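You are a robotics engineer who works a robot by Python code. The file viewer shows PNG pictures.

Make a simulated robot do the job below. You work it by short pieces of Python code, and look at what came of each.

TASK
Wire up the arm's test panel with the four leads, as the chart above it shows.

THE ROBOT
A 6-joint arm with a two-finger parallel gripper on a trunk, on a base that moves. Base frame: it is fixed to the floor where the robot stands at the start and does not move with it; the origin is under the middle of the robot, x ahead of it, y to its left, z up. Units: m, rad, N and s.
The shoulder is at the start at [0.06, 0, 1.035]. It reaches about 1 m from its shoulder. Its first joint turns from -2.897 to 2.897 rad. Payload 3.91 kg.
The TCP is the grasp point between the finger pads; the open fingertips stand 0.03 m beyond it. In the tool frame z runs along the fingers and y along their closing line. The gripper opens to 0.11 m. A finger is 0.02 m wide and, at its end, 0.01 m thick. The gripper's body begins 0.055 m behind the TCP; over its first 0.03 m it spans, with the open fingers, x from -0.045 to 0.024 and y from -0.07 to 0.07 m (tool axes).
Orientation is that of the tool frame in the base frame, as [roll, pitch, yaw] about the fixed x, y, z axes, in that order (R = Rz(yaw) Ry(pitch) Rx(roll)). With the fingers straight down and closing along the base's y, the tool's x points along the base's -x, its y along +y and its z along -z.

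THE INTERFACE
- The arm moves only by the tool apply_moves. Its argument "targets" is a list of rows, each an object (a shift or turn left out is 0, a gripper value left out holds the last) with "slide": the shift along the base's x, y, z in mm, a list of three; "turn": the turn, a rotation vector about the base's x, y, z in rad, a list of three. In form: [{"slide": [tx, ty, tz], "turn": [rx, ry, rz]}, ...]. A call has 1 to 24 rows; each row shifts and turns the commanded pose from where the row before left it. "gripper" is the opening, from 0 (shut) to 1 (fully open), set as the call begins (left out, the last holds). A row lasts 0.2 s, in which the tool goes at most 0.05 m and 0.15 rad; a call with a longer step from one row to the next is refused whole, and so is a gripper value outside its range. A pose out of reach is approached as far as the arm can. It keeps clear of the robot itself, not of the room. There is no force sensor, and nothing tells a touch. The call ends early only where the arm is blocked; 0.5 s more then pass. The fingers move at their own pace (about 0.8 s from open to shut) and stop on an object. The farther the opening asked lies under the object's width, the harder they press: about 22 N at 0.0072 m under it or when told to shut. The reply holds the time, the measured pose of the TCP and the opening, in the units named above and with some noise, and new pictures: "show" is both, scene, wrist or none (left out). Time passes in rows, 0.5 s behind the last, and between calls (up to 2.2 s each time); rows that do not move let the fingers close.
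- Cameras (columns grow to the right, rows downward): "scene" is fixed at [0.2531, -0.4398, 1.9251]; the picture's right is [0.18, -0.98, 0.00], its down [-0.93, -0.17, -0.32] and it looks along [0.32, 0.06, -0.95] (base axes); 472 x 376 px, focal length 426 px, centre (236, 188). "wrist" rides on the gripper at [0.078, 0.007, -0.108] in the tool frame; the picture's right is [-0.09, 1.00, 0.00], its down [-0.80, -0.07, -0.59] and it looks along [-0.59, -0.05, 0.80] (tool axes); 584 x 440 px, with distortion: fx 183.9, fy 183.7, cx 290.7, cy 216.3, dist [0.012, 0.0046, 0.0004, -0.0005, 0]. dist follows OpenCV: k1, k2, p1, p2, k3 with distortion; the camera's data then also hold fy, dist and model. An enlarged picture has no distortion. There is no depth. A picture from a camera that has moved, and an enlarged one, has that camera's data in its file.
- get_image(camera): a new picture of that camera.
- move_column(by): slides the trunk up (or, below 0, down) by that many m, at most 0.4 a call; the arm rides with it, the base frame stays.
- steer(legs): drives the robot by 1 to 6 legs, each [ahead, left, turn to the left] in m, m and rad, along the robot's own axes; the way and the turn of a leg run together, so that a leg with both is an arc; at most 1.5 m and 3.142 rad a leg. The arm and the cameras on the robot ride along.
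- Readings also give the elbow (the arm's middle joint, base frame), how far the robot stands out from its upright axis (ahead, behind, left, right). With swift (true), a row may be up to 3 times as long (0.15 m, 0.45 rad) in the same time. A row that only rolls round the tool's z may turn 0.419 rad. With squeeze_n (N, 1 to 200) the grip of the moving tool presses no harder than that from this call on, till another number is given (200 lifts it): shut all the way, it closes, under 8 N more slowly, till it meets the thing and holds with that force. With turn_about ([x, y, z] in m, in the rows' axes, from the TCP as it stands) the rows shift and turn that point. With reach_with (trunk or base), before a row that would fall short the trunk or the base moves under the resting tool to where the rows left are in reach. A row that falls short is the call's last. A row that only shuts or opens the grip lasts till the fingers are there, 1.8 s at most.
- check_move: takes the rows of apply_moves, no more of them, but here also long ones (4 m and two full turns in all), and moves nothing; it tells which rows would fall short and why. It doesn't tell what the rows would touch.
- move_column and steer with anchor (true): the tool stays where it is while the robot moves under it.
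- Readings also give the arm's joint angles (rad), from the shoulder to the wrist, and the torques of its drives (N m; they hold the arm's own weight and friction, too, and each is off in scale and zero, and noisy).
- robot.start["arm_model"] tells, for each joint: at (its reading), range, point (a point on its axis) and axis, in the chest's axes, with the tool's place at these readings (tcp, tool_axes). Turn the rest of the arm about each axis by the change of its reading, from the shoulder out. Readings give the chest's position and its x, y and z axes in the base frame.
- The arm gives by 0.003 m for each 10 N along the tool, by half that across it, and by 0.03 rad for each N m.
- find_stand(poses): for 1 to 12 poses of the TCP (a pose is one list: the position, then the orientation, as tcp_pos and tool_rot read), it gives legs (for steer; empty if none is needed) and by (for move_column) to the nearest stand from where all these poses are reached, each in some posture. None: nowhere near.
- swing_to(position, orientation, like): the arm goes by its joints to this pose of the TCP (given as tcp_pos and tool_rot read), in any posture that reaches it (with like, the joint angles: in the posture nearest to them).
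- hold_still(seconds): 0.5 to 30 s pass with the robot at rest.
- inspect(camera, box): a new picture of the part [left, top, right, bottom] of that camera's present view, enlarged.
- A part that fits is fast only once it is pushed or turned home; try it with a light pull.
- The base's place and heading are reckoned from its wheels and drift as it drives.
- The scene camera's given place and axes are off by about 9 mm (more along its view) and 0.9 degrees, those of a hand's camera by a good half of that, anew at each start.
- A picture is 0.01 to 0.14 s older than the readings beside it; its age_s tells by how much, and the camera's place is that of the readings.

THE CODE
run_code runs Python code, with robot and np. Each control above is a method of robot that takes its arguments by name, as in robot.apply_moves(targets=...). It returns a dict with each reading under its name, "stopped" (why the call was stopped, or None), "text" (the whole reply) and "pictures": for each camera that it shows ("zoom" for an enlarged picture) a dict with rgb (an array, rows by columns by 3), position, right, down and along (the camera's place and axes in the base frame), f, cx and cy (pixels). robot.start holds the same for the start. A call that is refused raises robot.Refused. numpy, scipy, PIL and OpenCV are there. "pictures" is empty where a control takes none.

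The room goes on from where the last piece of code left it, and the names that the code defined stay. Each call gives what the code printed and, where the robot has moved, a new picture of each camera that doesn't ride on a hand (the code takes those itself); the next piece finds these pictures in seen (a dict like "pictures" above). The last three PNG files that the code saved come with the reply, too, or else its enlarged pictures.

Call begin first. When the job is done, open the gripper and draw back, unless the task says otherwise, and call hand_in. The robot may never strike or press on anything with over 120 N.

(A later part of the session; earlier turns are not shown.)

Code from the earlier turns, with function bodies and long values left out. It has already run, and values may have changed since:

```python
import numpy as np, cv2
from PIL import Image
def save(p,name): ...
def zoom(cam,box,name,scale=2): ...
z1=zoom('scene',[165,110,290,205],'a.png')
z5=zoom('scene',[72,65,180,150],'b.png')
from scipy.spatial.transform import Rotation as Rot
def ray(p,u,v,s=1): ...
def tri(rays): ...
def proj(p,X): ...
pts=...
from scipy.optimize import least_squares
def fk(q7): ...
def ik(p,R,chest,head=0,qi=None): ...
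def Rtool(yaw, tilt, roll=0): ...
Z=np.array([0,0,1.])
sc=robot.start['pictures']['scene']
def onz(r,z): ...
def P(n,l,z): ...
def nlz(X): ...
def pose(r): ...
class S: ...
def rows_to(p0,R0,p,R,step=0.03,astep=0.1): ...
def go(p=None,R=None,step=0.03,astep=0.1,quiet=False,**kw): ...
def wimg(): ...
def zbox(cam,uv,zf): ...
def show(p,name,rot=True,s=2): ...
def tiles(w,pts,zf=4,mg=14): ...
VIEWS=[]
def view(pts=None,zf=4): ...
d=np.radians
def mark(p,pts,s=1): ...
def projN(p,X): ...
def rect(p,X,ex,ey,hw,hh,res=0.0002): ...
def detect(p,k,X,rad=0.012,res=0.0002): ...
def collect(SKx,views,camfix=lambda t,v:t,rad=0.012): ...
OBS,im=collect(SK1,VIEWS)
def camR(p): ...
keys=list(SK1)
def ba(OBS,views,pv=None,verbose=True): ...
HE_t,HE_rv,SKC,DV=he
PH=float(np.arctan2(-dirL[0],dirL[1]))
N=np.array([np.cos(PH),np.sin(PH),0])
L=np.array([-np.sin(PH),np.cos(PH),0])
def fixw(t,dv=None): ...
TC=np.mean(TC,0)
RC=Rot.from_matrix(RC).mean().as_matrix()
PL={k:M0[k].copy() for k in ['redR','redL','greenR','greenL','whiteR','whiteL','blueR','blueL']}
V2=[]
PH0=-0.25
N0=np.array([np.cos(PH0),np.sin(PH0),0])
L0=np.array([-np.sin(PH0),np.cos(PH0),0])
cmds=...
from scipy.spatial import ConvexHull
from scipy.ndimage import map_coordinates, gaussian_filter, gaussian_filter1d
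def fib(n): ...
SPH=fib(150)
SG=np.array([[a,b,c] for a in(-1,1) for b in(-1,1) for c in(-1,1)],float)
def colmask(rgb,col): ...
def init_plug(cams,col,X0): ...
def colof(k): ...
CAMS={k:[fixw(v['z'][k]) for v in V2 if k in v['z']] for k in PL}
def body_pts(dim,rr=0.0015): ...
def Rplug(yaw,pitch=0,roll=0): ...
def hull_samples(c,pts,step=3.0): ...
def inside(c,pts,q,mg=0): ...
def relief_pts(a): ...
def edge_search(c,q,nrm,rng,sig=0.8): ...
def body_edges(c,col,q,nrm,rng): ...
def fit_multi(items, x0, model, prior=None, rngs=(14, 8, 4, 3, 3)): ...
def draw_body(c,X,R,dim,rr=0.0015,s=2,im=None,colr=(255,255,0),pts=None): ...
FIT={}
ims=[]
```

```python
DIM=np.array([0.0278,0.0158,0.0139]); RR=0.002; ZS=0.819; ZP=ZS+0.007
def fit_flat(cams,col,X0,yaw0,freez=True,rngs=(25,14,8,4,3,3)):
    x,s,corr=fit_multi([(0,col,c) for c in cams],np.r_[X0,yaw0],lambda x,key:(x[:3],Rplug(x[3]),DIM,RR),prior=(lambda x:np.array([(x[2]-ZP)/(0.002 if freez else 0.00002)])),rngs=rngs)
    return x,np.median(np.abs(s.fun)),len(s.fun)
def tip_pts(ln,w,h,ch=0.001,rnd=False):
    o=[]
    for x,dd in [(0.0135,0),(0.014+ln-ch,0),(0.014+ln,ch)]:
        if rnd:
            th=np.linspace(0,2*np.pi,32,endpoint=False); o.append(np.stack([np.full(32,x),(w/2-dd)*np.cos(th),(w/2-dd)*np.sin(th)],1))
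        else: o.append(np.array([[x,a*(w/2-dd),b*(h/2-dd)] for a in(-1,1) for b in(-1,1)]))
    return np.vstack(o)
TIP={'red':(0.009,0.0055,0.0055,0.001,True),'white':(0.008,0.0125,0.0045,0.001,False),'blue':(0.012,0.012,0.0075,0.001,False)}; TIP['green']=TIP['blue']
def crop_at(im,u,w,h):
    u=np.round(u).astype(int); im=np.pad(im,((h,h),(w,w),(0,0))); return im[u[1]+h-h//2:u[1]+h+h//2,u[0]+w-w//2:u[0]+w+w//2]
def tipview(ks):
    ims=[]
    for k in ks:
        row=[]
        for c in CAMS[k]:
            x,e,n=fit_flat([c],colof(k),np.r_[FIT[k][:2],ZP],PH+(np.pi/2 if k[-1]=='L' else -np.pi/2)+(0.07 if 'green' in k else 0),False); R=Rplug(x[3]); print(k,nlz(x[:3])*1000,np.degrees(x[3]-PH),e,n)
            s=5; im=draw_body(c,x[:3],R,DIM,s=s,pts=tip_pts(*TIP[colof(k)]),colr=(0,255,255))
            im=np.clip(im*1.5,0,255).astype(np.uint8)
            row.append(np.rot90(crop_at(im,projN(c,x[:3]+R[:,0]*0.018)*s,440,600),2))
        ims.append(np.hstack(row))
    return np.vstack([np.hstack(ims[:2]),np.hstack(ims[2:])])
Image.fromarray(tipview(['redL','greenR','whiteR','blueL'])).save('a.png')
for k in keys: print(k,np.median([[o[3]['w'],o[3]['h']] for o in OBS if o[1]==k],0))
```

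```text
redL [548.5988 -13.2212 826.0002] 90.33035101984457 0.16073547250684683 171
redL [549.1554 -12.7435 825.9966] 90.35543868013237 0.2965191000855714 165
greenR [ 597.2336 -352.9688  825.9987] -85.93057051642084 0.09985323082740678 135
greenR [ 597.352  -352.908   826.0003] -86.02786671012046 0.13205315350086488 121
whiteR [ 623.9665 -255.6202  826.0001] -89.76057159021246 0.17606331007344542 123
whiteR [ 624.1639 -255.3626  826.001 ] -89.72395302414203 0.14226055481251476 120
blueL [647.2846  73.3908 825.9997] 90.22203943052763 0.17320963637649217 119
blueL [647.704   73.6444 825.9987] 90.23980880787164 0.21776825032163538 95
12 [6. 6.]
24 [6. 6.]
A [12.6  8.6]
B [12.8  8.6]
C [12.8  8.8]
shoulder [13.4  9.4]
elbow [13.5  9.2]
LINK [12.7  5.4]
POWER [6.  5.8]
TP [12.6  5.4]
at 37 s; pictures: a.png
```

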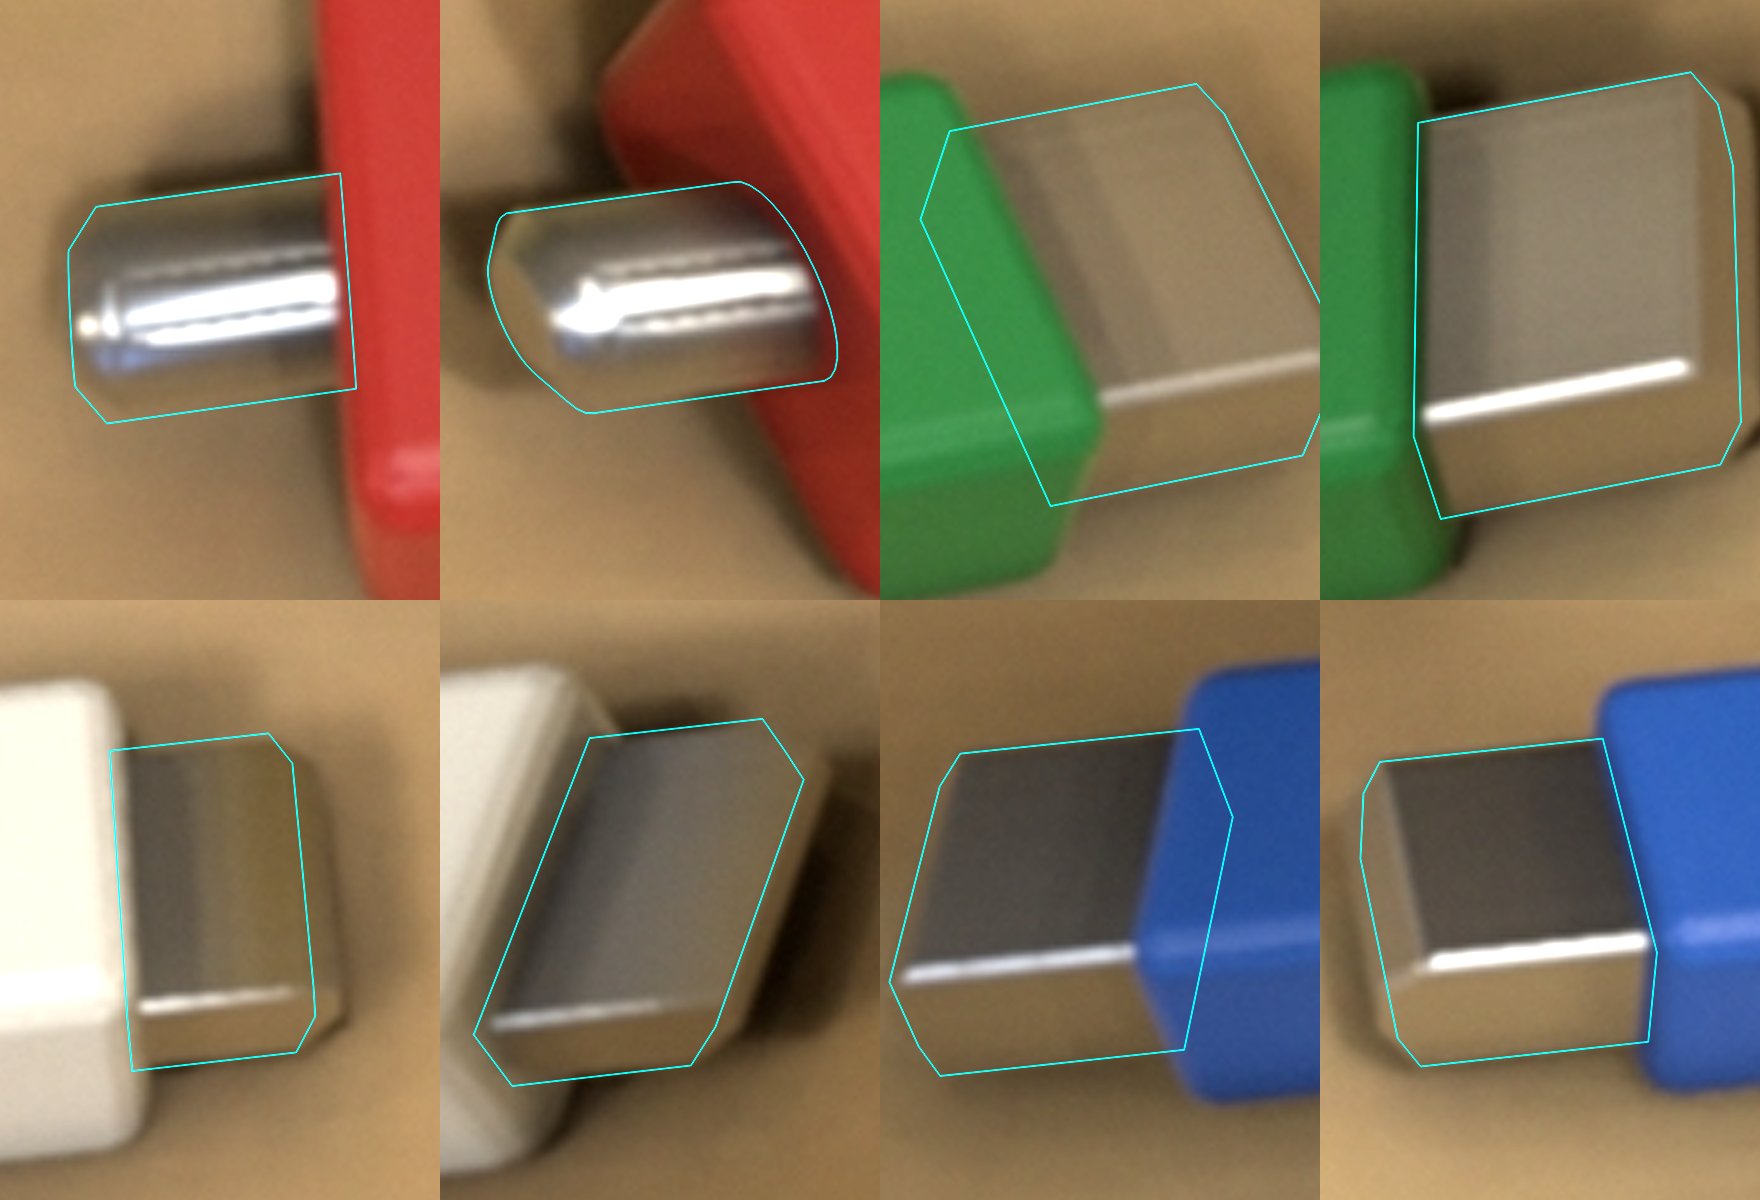

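```python
TIP={'red':(0.009,0.0055,0.0055,0.001,True),'white':(0.009,0.012,0.0045,0.001,False),'blue':(0.013,0.012,0.008,0.001,False)}; TIP['green']=TIP['blue']
def tip_pts(ln,w,h,ch=0.001,rnd=False):
    o=[]
    for x,dd in [(0.0135,0),(0.014+ln-1.8*ch,0),(0.014+ln,ch)]:
        if rnd:
            th=np.linspace(0,2*np.pi,32,endpoint=False); o.append(np.stack([np.full(32,x),(w/2-dd)*np.cos(th),(w/2-dd)*np.sin(th)],1))
        else: o.append(np.array([[x,a*(w/2-dd),b*(h/2-dd)] for a in(-1,1) for b in(-1,1)]))
    return np.vstack(o)
PP={}
for k in PL:
    xs=[fit_flat([c],colof(k),np.r_[PL[k][:2]+0.001*N[:2],ZP],PH+(np.pi/2 if k[-1]=='L' else -np.pi/2)+(0.07 if 'green' in k else 0),False)[0] for c in CAMS[k]]
    PP[k]=np.mean(xs,0)
cor=[]
for k,(z,u,v,a,b) in pts.items():
    X=SKC.get(k) if k in SKC else (PP[k][:3] if k in PP else None)
    if X is not None: cor.append((k,z,np.array([(u+.5)/2-.5,(v+.5)/2-.5]),X))
cor+= [('LINK',z1,np.array([291,379])/2-.25,SKC['LINK']),('POWER',z1,np.array([152,319])/2-.25,SKC['POWER']),('TP',z5,np.array([675,611])/2-.25,SKC['TP'])]
def fixs(t,x=None):
    x=SCX if x is None else x
    R=Rot.from_rotvec(x[3:]).as_matrix()@camR(t); o=dict(t); o.pop('_f',None); o.update(position=t['position']+x[:3],right=R[:,0],down=R[:,1],along=R[:,2]); return o
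def solve_scene(cor):
    s=least_squares(lambda x:np.r_[np.concatenate([(projN(fixs(z,x),X)-uv)/0.5 for k,z,uv,X in cor]),x[:3]/0.015,x[3:]/0.02],np.zeros(6),x_scale=1e-3,loss='soft_l1')
    return s.x,s.fun
SCX,f_=solve_scene(cor); print(SCX*1000,f_.std())
cor2=[]
for k,z,uv,X in cor:
    if k in PP:
        x,e,n=fit_flat([fixs(z)],colof(k),X,PP[k][3],False,rngs=(40,25,14,8)); cor2.append((k,z,projN(fixs(z),x[:3]),X)); print(k,nlz(x[:3]-X)*1000,np.degrees(x[3]-PP[k][3]),e,n)
    else: cor2.append((k,z,uv,X))
SCX,f_=solve_scene(cor2); print(SCX*1000,f_.std())
def topview(name='a.png',z=ZS+0.004,l0=0.26,l1=-0.60,n0=0.76,n1=0.48,res=0.0005,nt=3):
    ls=np.arange(l0,l1,-res); ns=np.arange(n0,n1,-res); G=ls[None,:,None]*L+ns[:,None,None]*N+z*Z
    out=np.zeros(G.shape,np.uint8); s0=fixs(sc); T=[]
    for part in np.array_split(np.arange(len(ls)),nt):
        Gp=G[:,part]; uv=projN(s0,Gp).reshape(-1,2); a=np.maximum(uv.min(0)-2,0); b=np.minimum(uv.max(0)+2,[472,376])
        c=fixs(robot.inspect(camera='scene',box=[int(a[0]),int(a[1]),int(b[0]),int(b[1])])['pictures']['zoom']); T.append(c)
        uv=projN(c,Gp).astype(np.float32); out[:,part]=cv2.remap(c['rgb'],uv[...,0],uv[...,1],cv2.INTER_CUBIC)
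    out=np.clip(out*1.25,0,255).astype(np.uint8)
    for l in np.arange(-0.6,0.3,0.05):
        x=int(round((l0-l)/res)); cv2.line(out,(x,0),(x,10),(255,255,0),1); cv2.putText(out,'%d'%round(l*1000),(x-16,24),0,0.45,(255,255,0),1)
        for n in np.arange(0.5,0.76,0.05): cv2.circle(out,(x,int(round((n0-n)/res))),1,(255,255,0),-1)
    for n in np.arange(0.5,0.76,0.05):
        y=int(round((n0-n)/res)); cv2.putText(out,'%d'%round(n*1000),(2,y-3),0,0.45,(255,255,0),1)
    Image.fromarray(out).save(name); return T
T=topview()
```

```text
[ -0.2207   4.08   -13.4638  -7.      17.2515 -26.6548] 1.1424328180918426
redR [-0.4174  0.2341 -0.0015] 0.07695266347378643 0.14174010739006357 49
greenR [-0.4014  0.3161  0.0004] -0.08709099577477887 0.12144432430187134 49
blueR [-0.4602  0.4682  0.0003] -0.06012736946832261 0.10484699715400064 48
whiteR [ 1.1764  1.2375 -0.0007] -6.8707652099727925 1.122986192813604 41
whiteL [-0.3375 -0.3591 -0.0003] 0.13030932630906353 0.14292201425293846 47
blueL [-0.3009 -0.4284  0.0008] -0.24340692969103614 0.1404304506165993 46
greenL [-0.2586 -0.1666  0.0012] -0.42611144535680306 0.16044995290197797 47
redL [-0.3082 -0.4085  0.0015] -0.20317039791304173 0.2694285821797757 47
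[ -3.9474   3.3748 -13.4228  -6.5626  13.772  -26.4878] 1.3067339628080379
at 37 s; pictures: a.png
```

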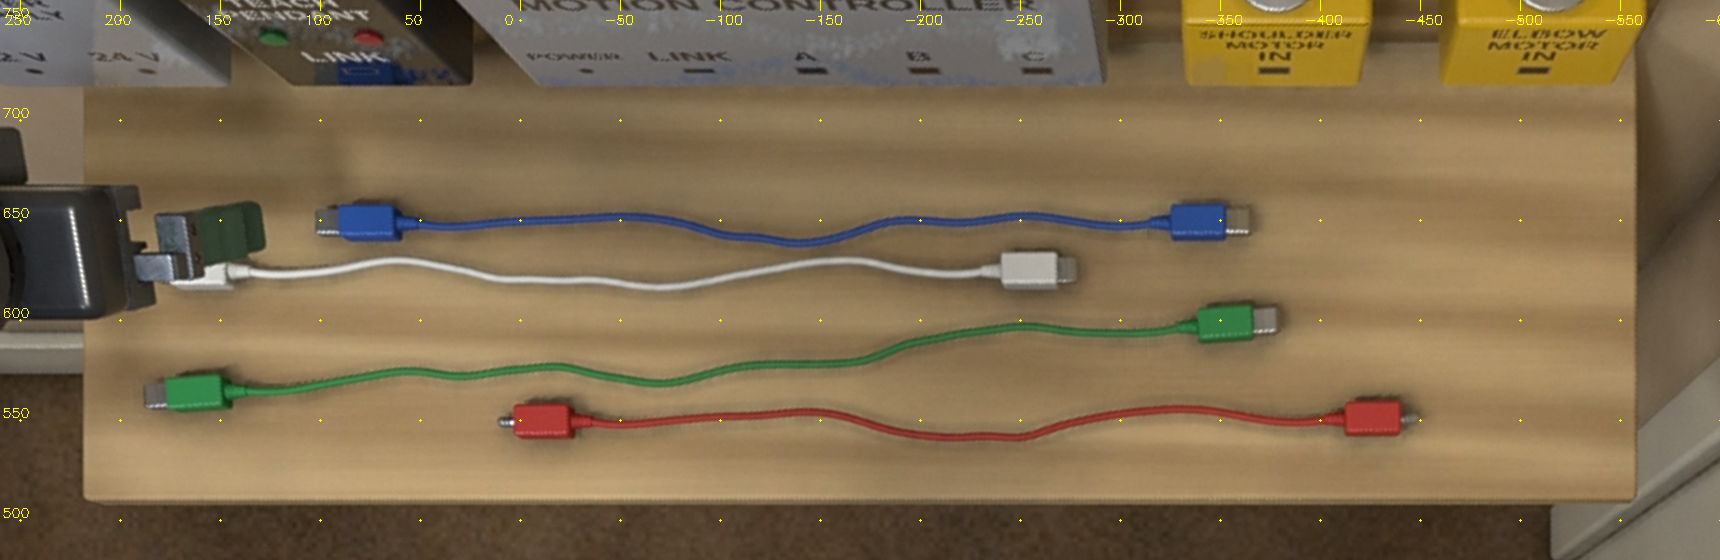

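```python
go(P(0.50,0.05,1.12),Rtool(PH,d(25)))
r=go(P(0.50,-0.25,1.25),Rtool(-0.78,d(60)))
def toolcam():
    w=fixw(wimg()); R=camR(w)@RC.T; return w['position']-R@TC,R,w
def toolview(name,ex,ey,o,hw=0.13,hh=0.16,res=0.0003,cz=-0.10):
    p,R,w=toolcam(); X=p+R@np.array(o)
    c=fixs(zbox('scene',projN(fixs(sc),X),2.2))
    im,G,ok=rect(c,X,R@np.array(ex,float),R@np.array(ey,float),hw,hh,res); im=np.clip(im*1.6,0,255).astype(np.uint8)
    ox,oy=np.dot(o,ex),np.dot(o,ey)
    for a in np.arange(-0.3,0.3,0.02):
        x=int(round((a-ox+hw)/res)); y=int(round((a-oy+hh)/res))
        cv2.putText(im,'%d'%round(a*1000),(x-12,12),0,0.4,(255,255,0),1); cv2.putText(im,'%d'%round(a*1000),(2,y+4),0,0.4,(255,255,0),1)
        for b in np.arange(-0.3,0.3,0.02): cv2.circle(im,(x,int(round((b-oy+hh)/res))),1,(255,255,0),-1)
    Image.fromarray(im).save(name)
toolview('a.png',[0,-1,0],[0,0,-1],[-0.02,0,-0.10])
# fingertips in the wrist camera
p,R,w=toolcam()
FZ=[fixw(zbox('wrist',proj(w,p+R@np.array([0,sg*0.055,0.015])),6)) for sg in (1,-1)]
ims=[]
for c,sg in zip(FZ,(1,-1)):
    im,G,ok=rect(c,p+R@np.array([0,sg*0.05505,0.01]),R[:,2],R[:,0],0.03,0.02,0.0001); im=np.clip(im*2.2,0,255).astype(np.uint8)
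    cv2.rectangle(im,(0,100),(500,300),(255,255,0),1); ims.append(im)
Image.fromarray(np.hstack(ims)).save('b.png')
```

```text
at [0.4995 0.0492 1.1206] err mm [-0.4535 -0.8199  0.6   ] rot mrad [-5.0761  2.3222  1.6444] gap 0.1101 q [0.003, 0.178, 0.0, 1.742, -0.164, 0.813, 0.36]
at [ 0.4994 -0.2516  1.2522] err mm [-0.6381 -1.5845  2.2   ] rot mrad [-3.3142 -0.2442  0.5614] gap 0.1101 q [0.663, 0.094, 0.0, 1.721, -0.356, 0.297, 0.396]
at 43 s; pictures: scene, a.png, b.png
```

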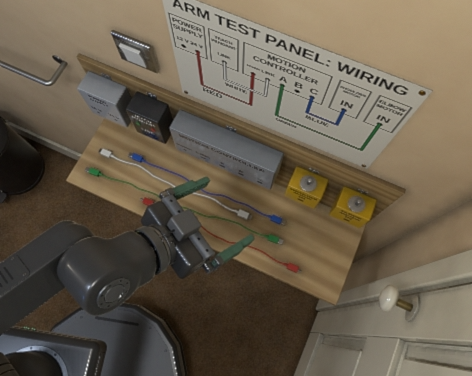

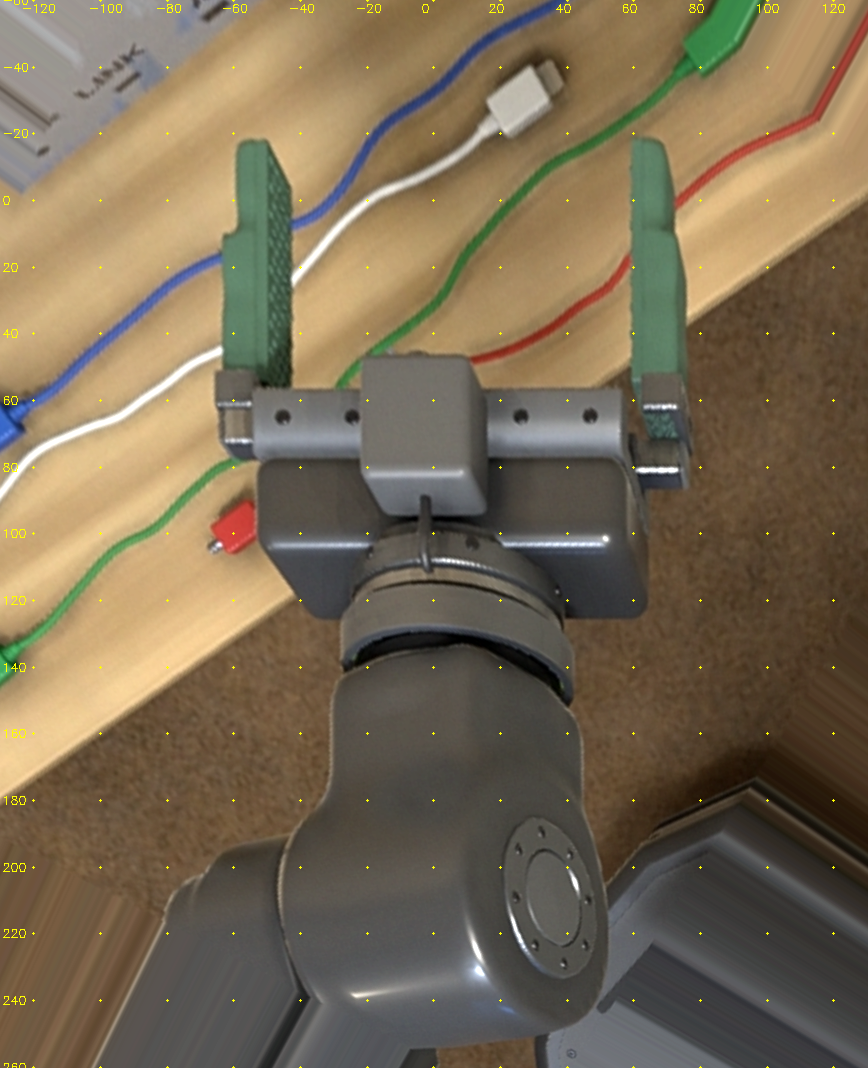

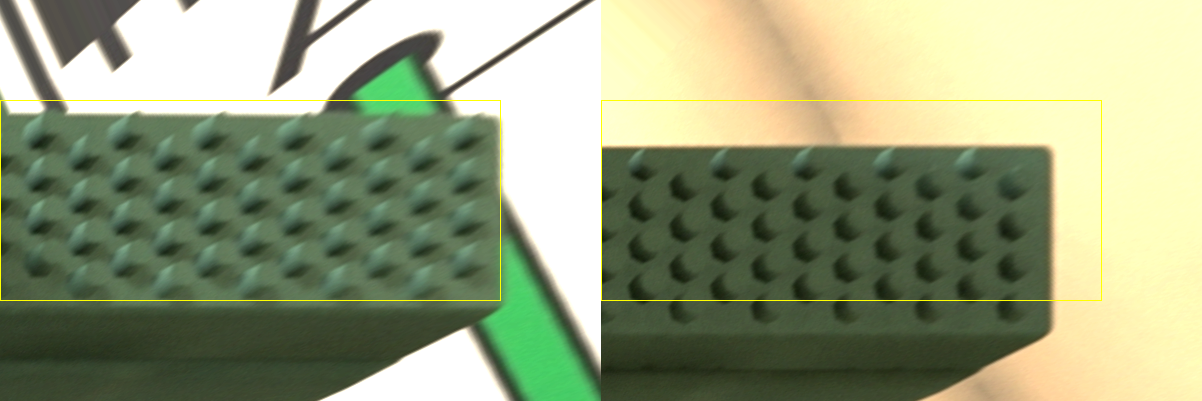

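```python
def grip(gap,**kw):
    r=robot.apply_moves(targets=[{'slide':[0,0,0]}],gripper=float(np.clip(gap/0.11,0,1)),**kw); S.last=r; print('gap',r['finger_gap'],r['stopped']); return r
def intool(t):
    o=dict(t); o.pop('_f',None); o.update(position=TC.copy(),right=RC[:,0],down=RC[:,1],along=RC[:,2]); return o
FZ1=[intool(c) for c in FZ]
grip(0.024); r=robot.hold_still(seconds=0.5); print(r['finger_gap'])
p,R,w=toolcam()
F2=intool(zbox('wrist',proj(w,p+R@np.array([0,0,0.018])),6))
for i,c in enumerate(FZ1+[F2]):
    Image.fromarray(np.clip(cv2.resize(c['rgb'],None,fx=2,fy=2,interpolation=cv2.INTER_CUBIC)*2.0,0,255).astype(np.uint8)).save('abc'[i]+'.png')
```

```text
gap 0.0244 None
0.0244
at 45 s; pictures: scene, a.png, b.png, c.png
```

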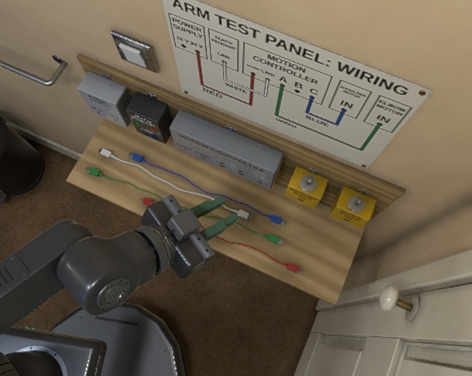

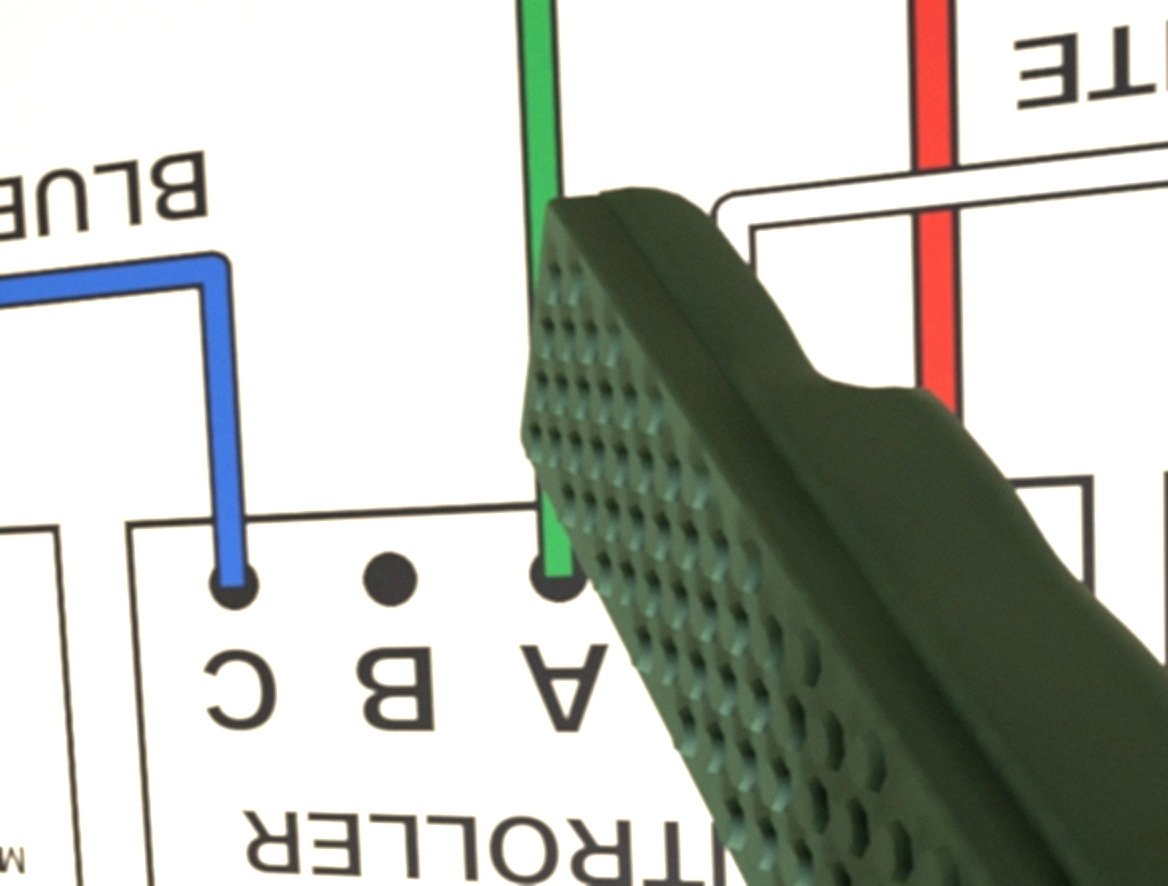

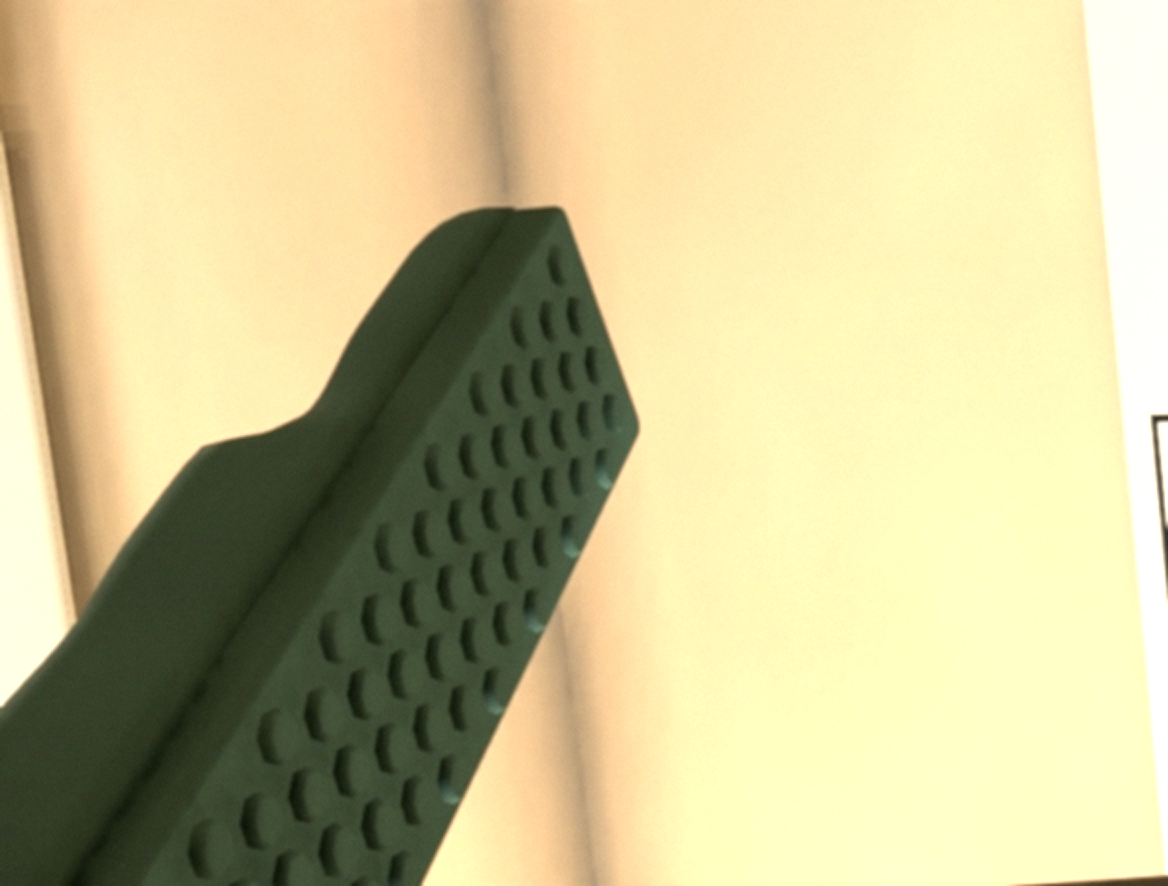

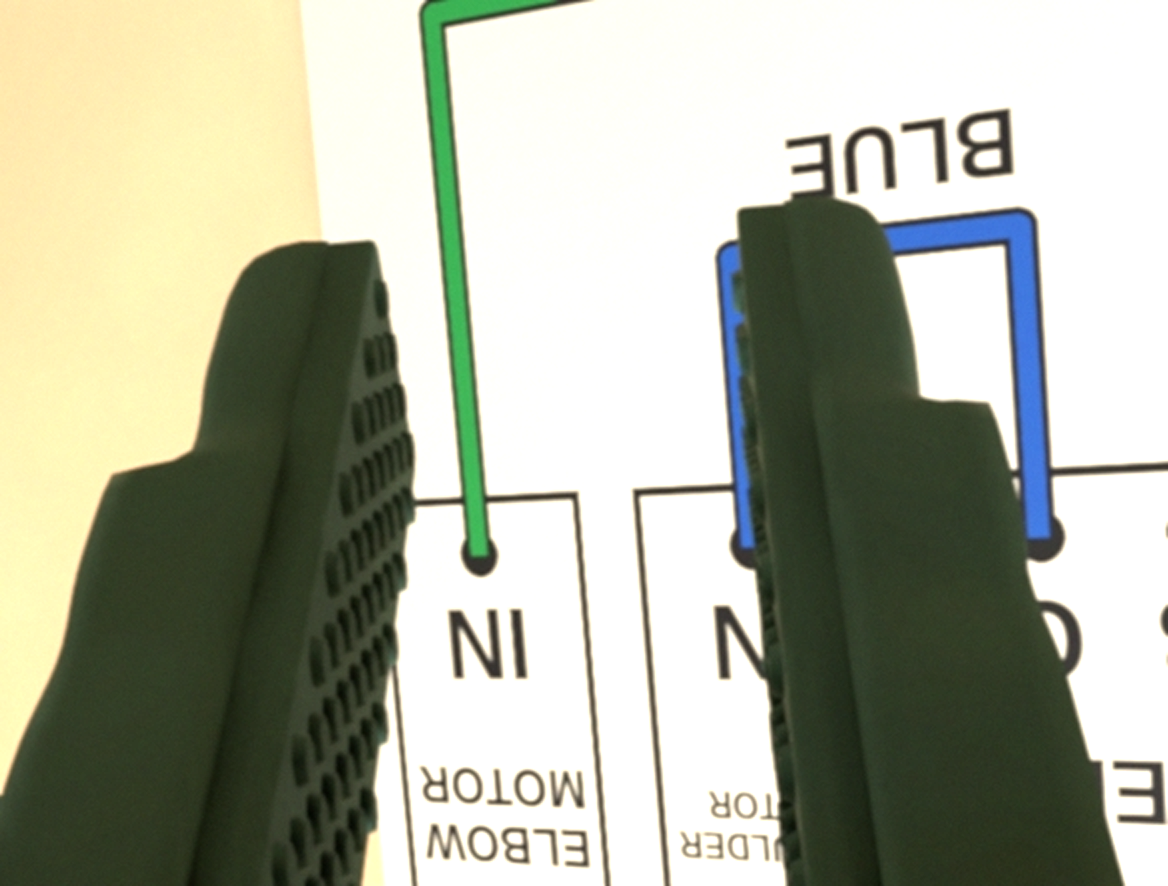

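```python
ob=[(FZ1[0],(548,199),1,1,0.1101),(FZ1[0],(521,438),-1,1,0.1101),(FZ1[1],(564,206),1,-1,0.1101),(FZ1[1],(640,428),-1,-1,0.1101),(F2,(374,241),1,-1,0.0244),(F2,(738,209),1,1,0.0244)]
def f(x):
    o=[]
    for c,uv,sx,sy,g in ob:
        X=np.array([sx*x[4],sy*(g/2+x[3]),0.03])-x[:3]
        o.append(projN(c,X)-(np.array(uv)/2-0.25))
    return np.concatenate(o)
s=least_squares(f,[0,0,0,0,0.01],x_scale=1e-3); print(s.x*1000,s.fun,(TC+s.x[:3])*1000)
```

```text
[-1.6612  1.0658  0.7668  0.8623  9.5843] [ 0.0378  0.3893 -0.5691  0.6542 -0.8001  0.0689  0.1258 -0.827   0.5892 -0.2578  0.5935 -0.0812] [  79.4886    9.7169 -112.8066]
at 45 s; pictures: none, as the robot has not moved
```

```python
TC=TC+s.x[:3]
def boxpts(x,y,z,st=0.004):
    g=[np.linspace(a,b,max(2,int((b-a)/st)+1)) for a,b in (x,y,z)]
    G=np.stack(np.meshgrid(*g,indexing='ij'),-1); m=np.ones(G.shape[:3],bool); m[1:-1,1:-1,1:-1]=False; return G[m]
def hand_parts(gap):
    h=gap/2; D={}
    D['fing']=np.vstack([boxpts((-.01,.01),(h,h+.011),(0,.03)),boxpts((-.01,.01),(-h-.011,-h),(0,.03)),boxpts((-.011,.011),(h,h+.017),(-.055,0)),boxpts((-.011,.011),(-h-.017,-h),(-.055,0))])
    yy=max(0.054,h+0.017)
    D['rail']=boxpts((-.02,.02),(-yy,yy),(-.077,-.055)); D['hous']=boxpts((-.025,.025),(-.058,.058),(-.12,-.075)); D['bump']=boxpts((-.045,-.015),(-.02,.02),(-.10,-.055))
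    th=np.linspace(0,2*np.pi,40); D['neck']=np.array([[.038*np.cos(t),.038*np.sin(t),z] for t in th for z in np.arange(-.18,-.12,.005)])
    D['wrist']=fib(400)*0.068+[0,0,-0.205]; D['cam']=boxpts((.025,.105),(-.015,.035),(-.14,-.095))
    return D
OBST={'shelf':([0.511,-0.557,0.80],[0.74,0.218,ZS]),'boxes':([0.684,-0.535,0.917],[0.74,0.21,1.04]),'wall':([0.739,-1,0],[1,1,2]),'door':([0,-1,0],[1,-0.615,2])}
NLZ=np.array([N,L,Z])
def clear(p,R,gap=0.024,verbose=True):
    out=[]
    for k,Q in hand_parts(gap).items():
        X=(p+Q@R.T)@NLZ.T
        for o,(a,b) in OBST.items():
            dd=np.maximum(np.array(a)-X,X-np.array(b)); ds=np.linalg.norm(np.maximum(dd,0),axis=1)+np.minimum(dd.max(1),0)
            out.append((round(ds.min()*1000,1),k,o))
    out.sort()
    if verbose: print([(float(a),b,c) for a,b,c in out[:4]])
    return out
TH=d(22)
def grasp_pose(X,yaw,rho=0,th=TH,gap=0.024,low=0.0015,u=0.0):
    R=Rtool(yaw,th,rho); Rp=Rplug(yaw,0,rho); up=Rp[:,2]
    F=np.array([X[0],X[1],ZP+0.003])+u*Rp[:,0]; p=F-0.03*R[:,2]
    cs=np.array([[a*.01,b*(gap/2+.010),.03] for a in(-1,1) for b in(-1,1)])
    zl=(p+cs@R.T)[:,2].min(); p=p+up*(ZS+low-zl)/up[2]
    return p,R,up
for rho in (12,15,18):
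    p,R,up=grasp_pose(PP['blueR'][:3],PP['blueR'][3],d(rho)); print(rho,nlz(p),ik(p,R,np.array([0,0,1.035]))); clear(p,R); clear(p+0.03*up,R)
for k in SKC:
    R=Rtool(PH,TH); p=SKC[k]-0.014*N-0.002*Z-0.03*R[:,2]; print(k,ik(p,R,np.array([0,0,1.035]))[0]); 
clear(p,R);
```

```text
12 [ 0.6422 -0.3281  0.8559] (array([ 0.6423,  1.0462,  1.2536, -0.5407,  0.5761,  1.6616]), np.float64(1.3518842818923836e-14))
[(-2.2, 'hous', 'boxes'), (-0.1, 'rail', 'boxes'), (1.3, 'fing', 'shelf'), (13.9, 'wrist', 'boxes')]
[(4.0, 'hous', 'boxes'), (4.4, 'rail', 'boxes'), (24.4, 'cam', 'boxes'), (24.6, 'fing', 'boxes')]
15 [ 0.6405 -0.3281  0.8567] (array([ 0.6512,  1.0324,  1.2979, -0.5755,  0.4985,  1.7113]), np.float64(3.604514436894707e-13))
[(1.2, 'fing', 'shelf'), (3.2, 'hous', 'boxes'), (3.8, 'rail', 'boxes'), (23.2, 'cam', 'boxes')]
[(10.5, 'rail', 'boxes'), (11.0, 'hous', 'boxes'), (28.6, 'fing', 'boxes'), (30.2, 'fing', 'shelf')]
18 [ 0.6387 -0.3281  0.8573] (array([ 0.6617,  1.0204,  1.3433, -0.6276,  0.4189,  1.7768]), np.float64(3.9978480873052244e-13))
[(1.2, 'fing', 'shelf'), (7.7, 'rail', 'boxes'), (8.9, 'hous', 'boxes'), (27.6, 'cam', 'boxes')]
[(16.8, 'rail', 'boxes'), (18.2, 'hous', 'boxes'), (29.7, 'fing', 'shelf'), (32.5, 'fing', 'boxes')]
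12 [-0.1345  0.7584  1.3784 -0.2456  0.6653  0.5797]
24 [-0.0489  0.735   1.4151 -0.2037  0.6363  0.4688]
A [ 0.5005  0.7656  1.2927  0.1267  0.7123 -0.3034]
B [ 0.5871  0.7997  1.2201  0.1656  0.7618 -0.4087]
C [ 0.6684  0.8419  1.1327  0.1961  0.8196 -0.4998]
shoulder [ 0.8202  0.9595  0.8941  0.2365  0.9685 -0.6456]
elbow [ 0.9576  1.1515  0.5021  0.2555  1.1953 -0.7389]
LINK [ 0.4096  0.7399  1.3509  0.0789  0.6717 -0.1844]
POWER [ 0.3155  0.7223  1.3948  0.0234  0.6412 -0.0539]
TP [ 0.1251  0.7129  1.4368 -0.099   0.6147  0.2225]
[(4.1, 'bump', 'boxes'), (4.7, 'fing', 'boxes'), (27.2, 'rail', 'boxes'), (31.3, 'hous', 'boxes')]
at 45 s; pictures: none, as the robot has not moved
```

```python
def path_ok(p,R,gap=0.024,n=12,mn=0.0):
    rv=Rot.from_matrix(R@S.R.T).as_rotvec(); worst=None
    for f in np.linspace(0,1,n+1)[1:]:
        o=clear(S.p+f*(p-S.p),Rot.from_rotvec(rv*f).as_matrix()@S.R,gap,False)[0]
        if worst is None or o<worst: worst=o
    if worst[0]<mn: raise RuntimeError('clearance %s'%(worst,))
    return worst
def sgo(p=None,R=None,mn=3.0,**kw):
    p=S.p if p is None else np.array(p); R=S.R if R is None else R
    w_=path_ok(p,R,mn=mn); return go(p,R,**kw)
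def look_plug(col,x0,rngs=(30,18,10,5,3,3),name=None,zf=6):
    p,R,w=toolcam(); c=fixw(zbox('wrist',proj(w,x0[:3]),zf))
    g=S.last['finger_gap']/2
    fl=[p+boxpts((-.011,.011),(a,b),(-.055,.031),0.05)@R.T for a,b in((g-.0005,g+.017),(-g-.017,-g+.0005))]
    c['occ']=lambda q:inside(c,fl[0],q,2)|inside(c,fl[1],q,2)
    x,e,n=fit_flat([c],col,np.r_[x0[:2],ZP],x0[3],True,rngs)
    print('plug',nlz(x[:3])*1000,'yaw',round(np.degrees(x[3]-PH),2),'res',round(e,2),n,'in tool',R.T@(x[:3]-p)*1000)
    if name: Image.fromarray(np.rot90(np.clip(draw_body(c,x[:3],Rplug(x[3]),DIM)*1.3,0,255).astype(np.uint8),2)).save(name)
    return x,p,R
sgo(P(0.52,-0.28,1.10),Rtool(PH-d(45),TH,d(5)))
pg,Rg,up=grasp_pose(PP['blueR'][:3],PP['blueR'][3],d(17))
sgo(pg+0.10*up-0.04*N,Rg)
sgo(pg+0.04*up,Rg,step=0.02)
x,p,R=look_plug('blue',PP['blueR'],name='a.png'); print(nlz(p-S.p)*1000,nlz(Rot.from_matrix(R@S.R.T).as_rotvec())*1000)
show(wimg(),'b.png')
```

```text
at [ 0.5205 -0.2819  1.1018] err mm [ 0.4667 -1.86    1.8   ] rot mrad [ 2.3033  4.0346 -0.9534] gap 0.0244 q [0.71, 0.44, 0.0, 1.443, -0.073, 0.874, 0.407]
at [ 0.5693 -0.3297  0.9536] err mm [-0.7339 -1.5245  0.8549] rot mrad [2.7783 3.3708 0.4551] gap 0.0244 q [0.702, 0.761, 0.0, 1.497, -0.482, 0.511, 1.58]
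at [ 0.6264 -0.3301  0.8954] err mm [-1.1893 -1.9562  0.0331] rot mrad [2.8794 4.3018 2.098 ] gap 0.0244 q [0.663, 0.939, 0.0, 1.354, -0.534, 0.496, 1.665]
plug [ 648.4242 -336.663   826.8647] yaw -89.96 res 0.17 164 in tool [20.1793  0.8009 68.6132]
[-0.4347 -1.7816 -0.5404] [1.7832 5.4841 1.1254]
at 51 s; pictures: scene, a.png, b.png
```

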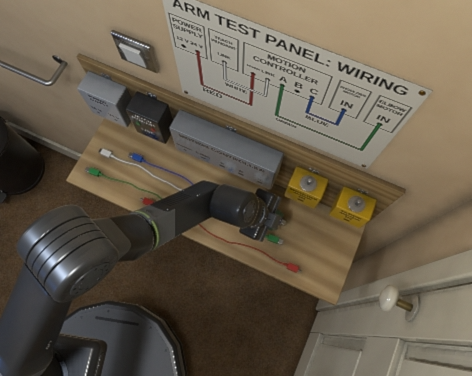

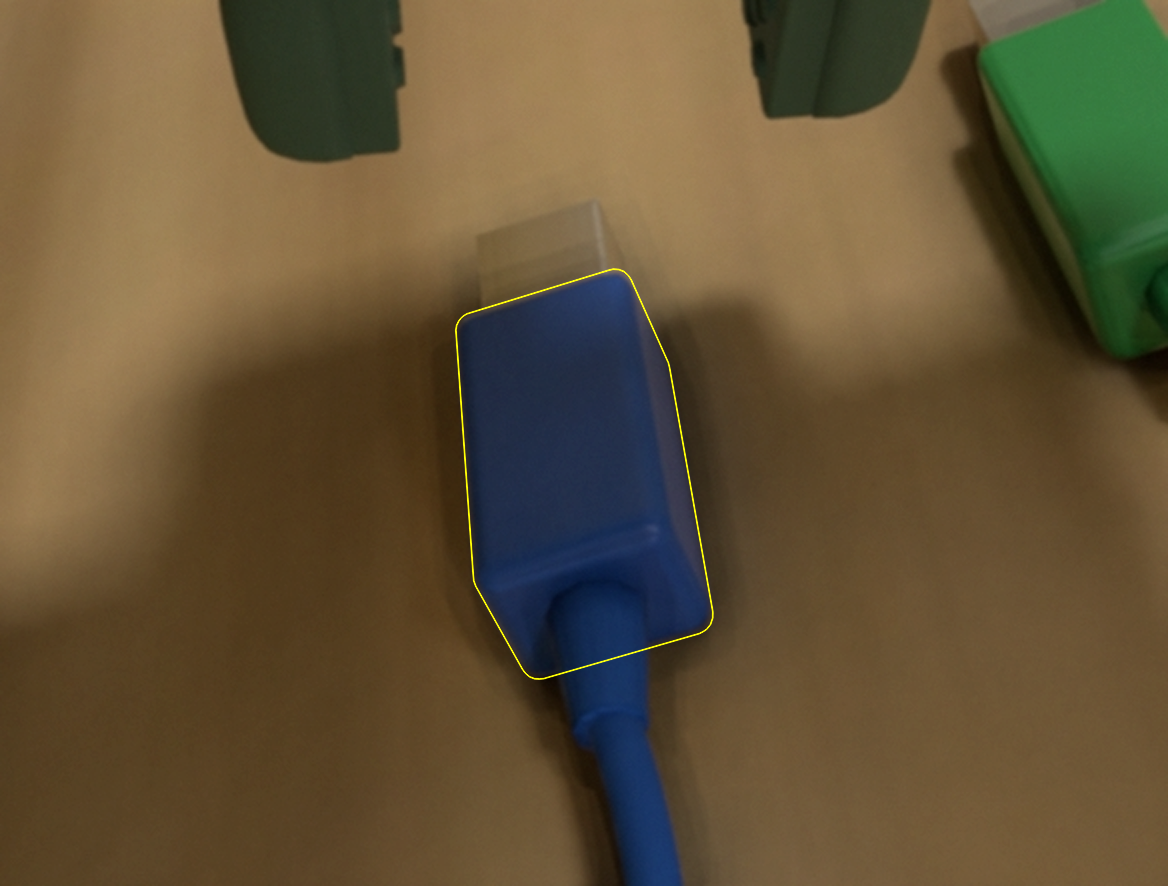

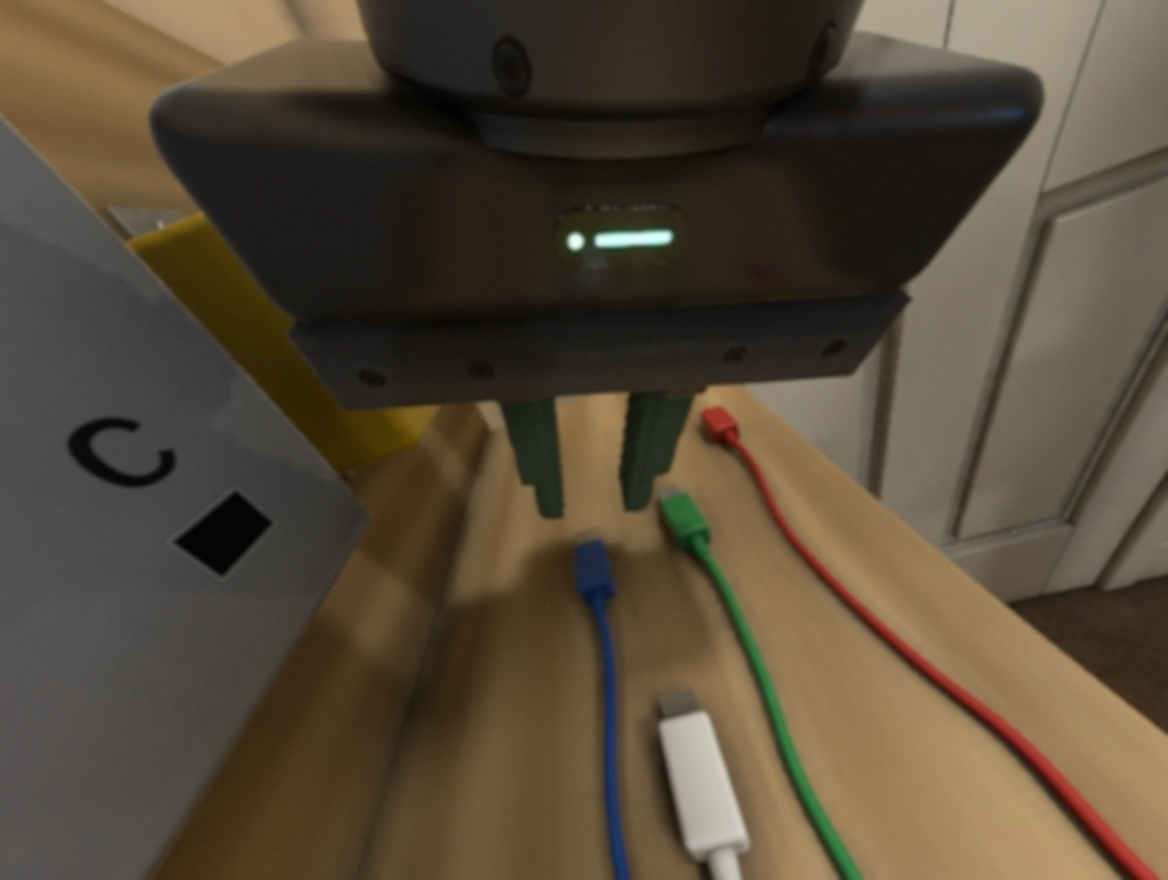

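```python
def rel_target(x,p,R,rho,h,th=TH,low=0.0015,u=0.0,gap=0.024):
    pg,Rg,up=grasp_pose(x[:3],x[3],rho,th,gap,low,u); pg=pg+(x[2]-ZP)*Z+h*up
    dp=pg-p; dR=Rg@R.T
    print('to go mm',nlz(dp)*1000,'mrad',nlz(Rot.from_matrix(dR).as_rotvec())*1000)
    return S.p+dp,dR@S.R
a,B=rel_target(x,p,R,d(17),0.013); go(a,B,step=0.01)
x,p,R=look_plug('blue',x,name='a.png')
a,B=rel_target(x,p,R,d(17),0.002); r=go(a,B,step=0.004); print(r['joint torques'])
x,p,R=look_plug('blue',x,name='b.png',rngs=(12,8,5,3,3))
a,B=rel_target(x,p,R,d(17),0.0)
```

```text
to go mm [  8.8315   4.4577 -24.4151] mrad [-1.791  -5.4816 -3.9471]
at [ 0.6382 -0.323   0.8687] err mm [ 1.7835  0.693  -2.2518] rot mrad [ 4.3689 -1.496  -2.6594] gap 0.0244 q [0.653, 0.988, 0.0, 1.351, -0.604, 0.454, 1.759]
plug [ 648.2346 -336.8343  826.4352] yaw -90.19 res 0.22 164 in tool [ 6.0101 -1.2496 46.8214]
to go mm [  3.1696  -0.7393 -10.9515] mrad [-0.5674  5.04    2.1018]
at [ 0.6398 -0.3262  0.8591] err mm [ 0.15   -1.7692 -0.9002] rot mrad [-1.8112  4.6051  2.2756] gap 0.0244 q [0.653, 1.012, 0.0, 1.34, -0.616, 0.45, 1.763]
[-0.05, -26.75, 0.12, -2.73, -0.7, -0.28, 0.11]
plug [ 647.7869 -338.5364  825.9245] yaw -90.2 res 0.18 167 in tool [ 2.2946 -0.4273 36.2196]
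to go mm [ 0.9841 -0.1952 -1.9744] mrad [ 1.5545 -4.7026 -6.5102]
at 53 s; pictures: scene, a.png, b.png
```

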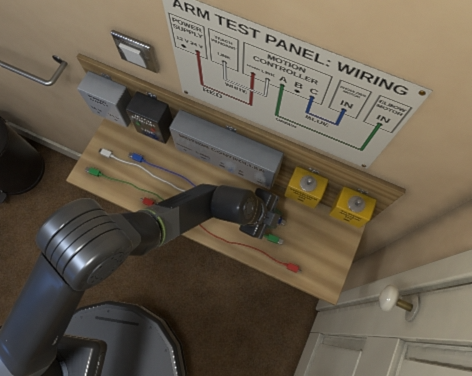

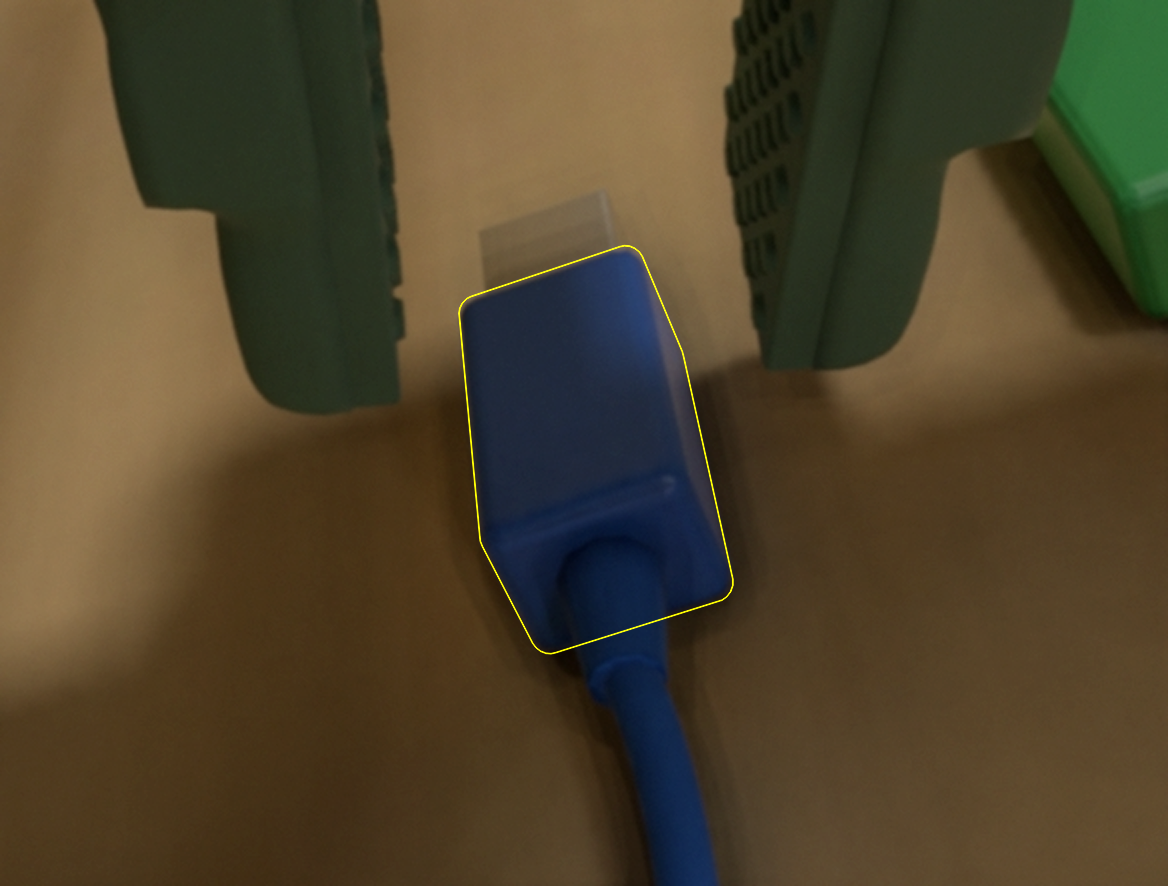

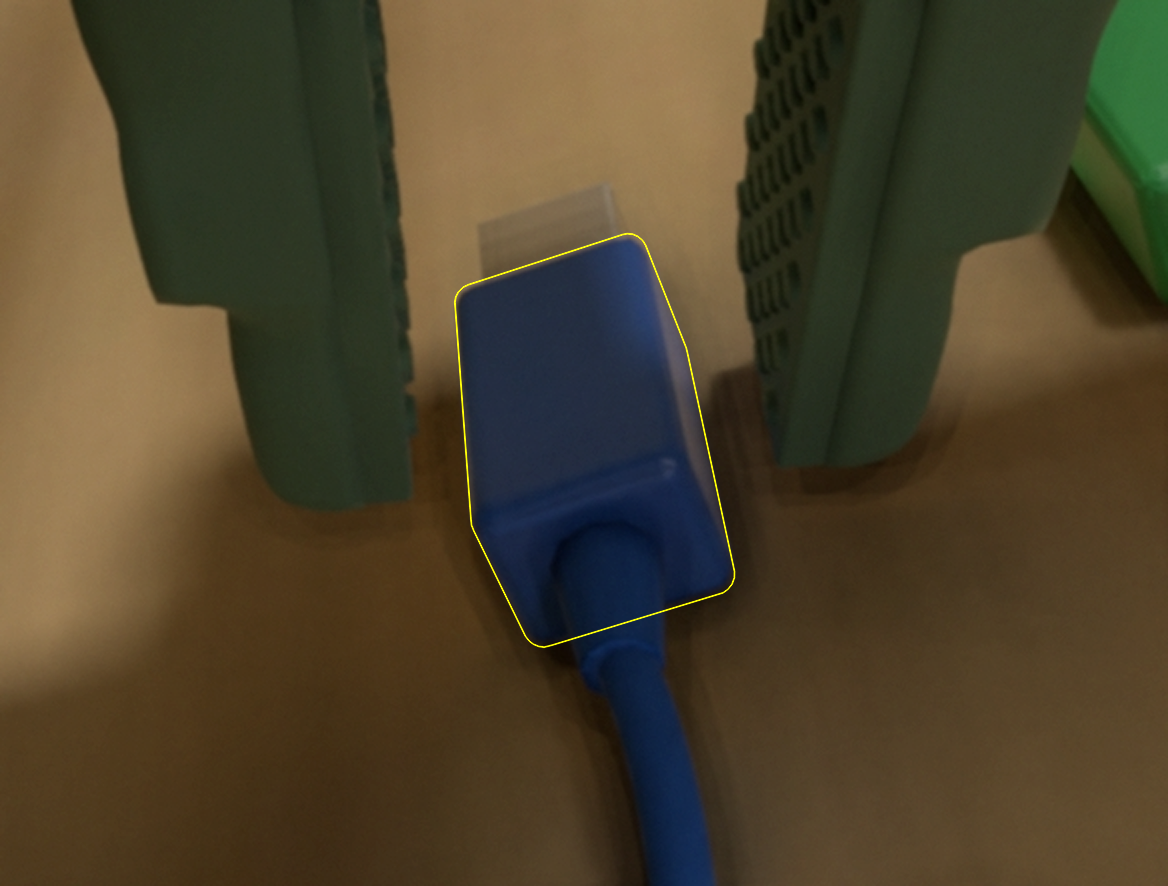

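```python
r=go(a-0.001*up,S.R,step=0.002); print(r['joint torques'])
x,p,R=look_plug('blue',x,name='a.png',rngs=(12,8,5,3,3)); rel_target(x,p,R,d(17),0.0)
r=grip(0.0); r=robot.hold_still(seconds=0.5); S.last=r; print(r['finger_gap'],r['joint torques'])
def handimg(zf=6):
    w=intool(wimg()); return intool(zbox('wrist',proj(w,np.array([-0.004,0,0.032])),zf))
c=handimg(); show(np.clip(c['rgb']*1.4,0,255).astype(np.uint8),'b.png')
r=go(S.p+0.012*up,step=0.004)
c=handimg(); show(np.clip(c['rgb']*1.4,0,255).astype(np.uint8),'c.png')
```

```text
at [ 0.6397 -0.3263  0.8569] err mm [-1.1952 -1.6986 -0.1695] rot mrad [-1.8112  4.6051  2.2756] gap 0.0244 q [0.653, 1.018, 0.0, 1.339, -0.621, 0.445, 1.768]
[-0.58, -26.78, 0.12, -2.75, -0.7, -0.3, 0.11]
plug [ 648.3697 -337.7273  825.3115] yaw -90.12 res 0.16 164 in tool [ 1.8628 -0.3509 33.367 ]
to go mm [0.2222 0.4009 0.7539] mrad [ 3.9629 -5.4507 -6.3343]
gap 0.0162 None
0.0162 [-0.44, -25.84, 0.14, -2.33, -0.51, -0.01, 0.07]
at [ 0.6373 -0.3247  0.8688] err mm [-0.1169 -0.0912  0.2548] rot mrad [0.1759 4.3789 2.28  ] gap 0.0156 q [0.653, 0.995, 0.0, 1.342, -0.597, 0.463, 1.74]
at 56 s; pictures: scene, a.png, b.png, c.png
```

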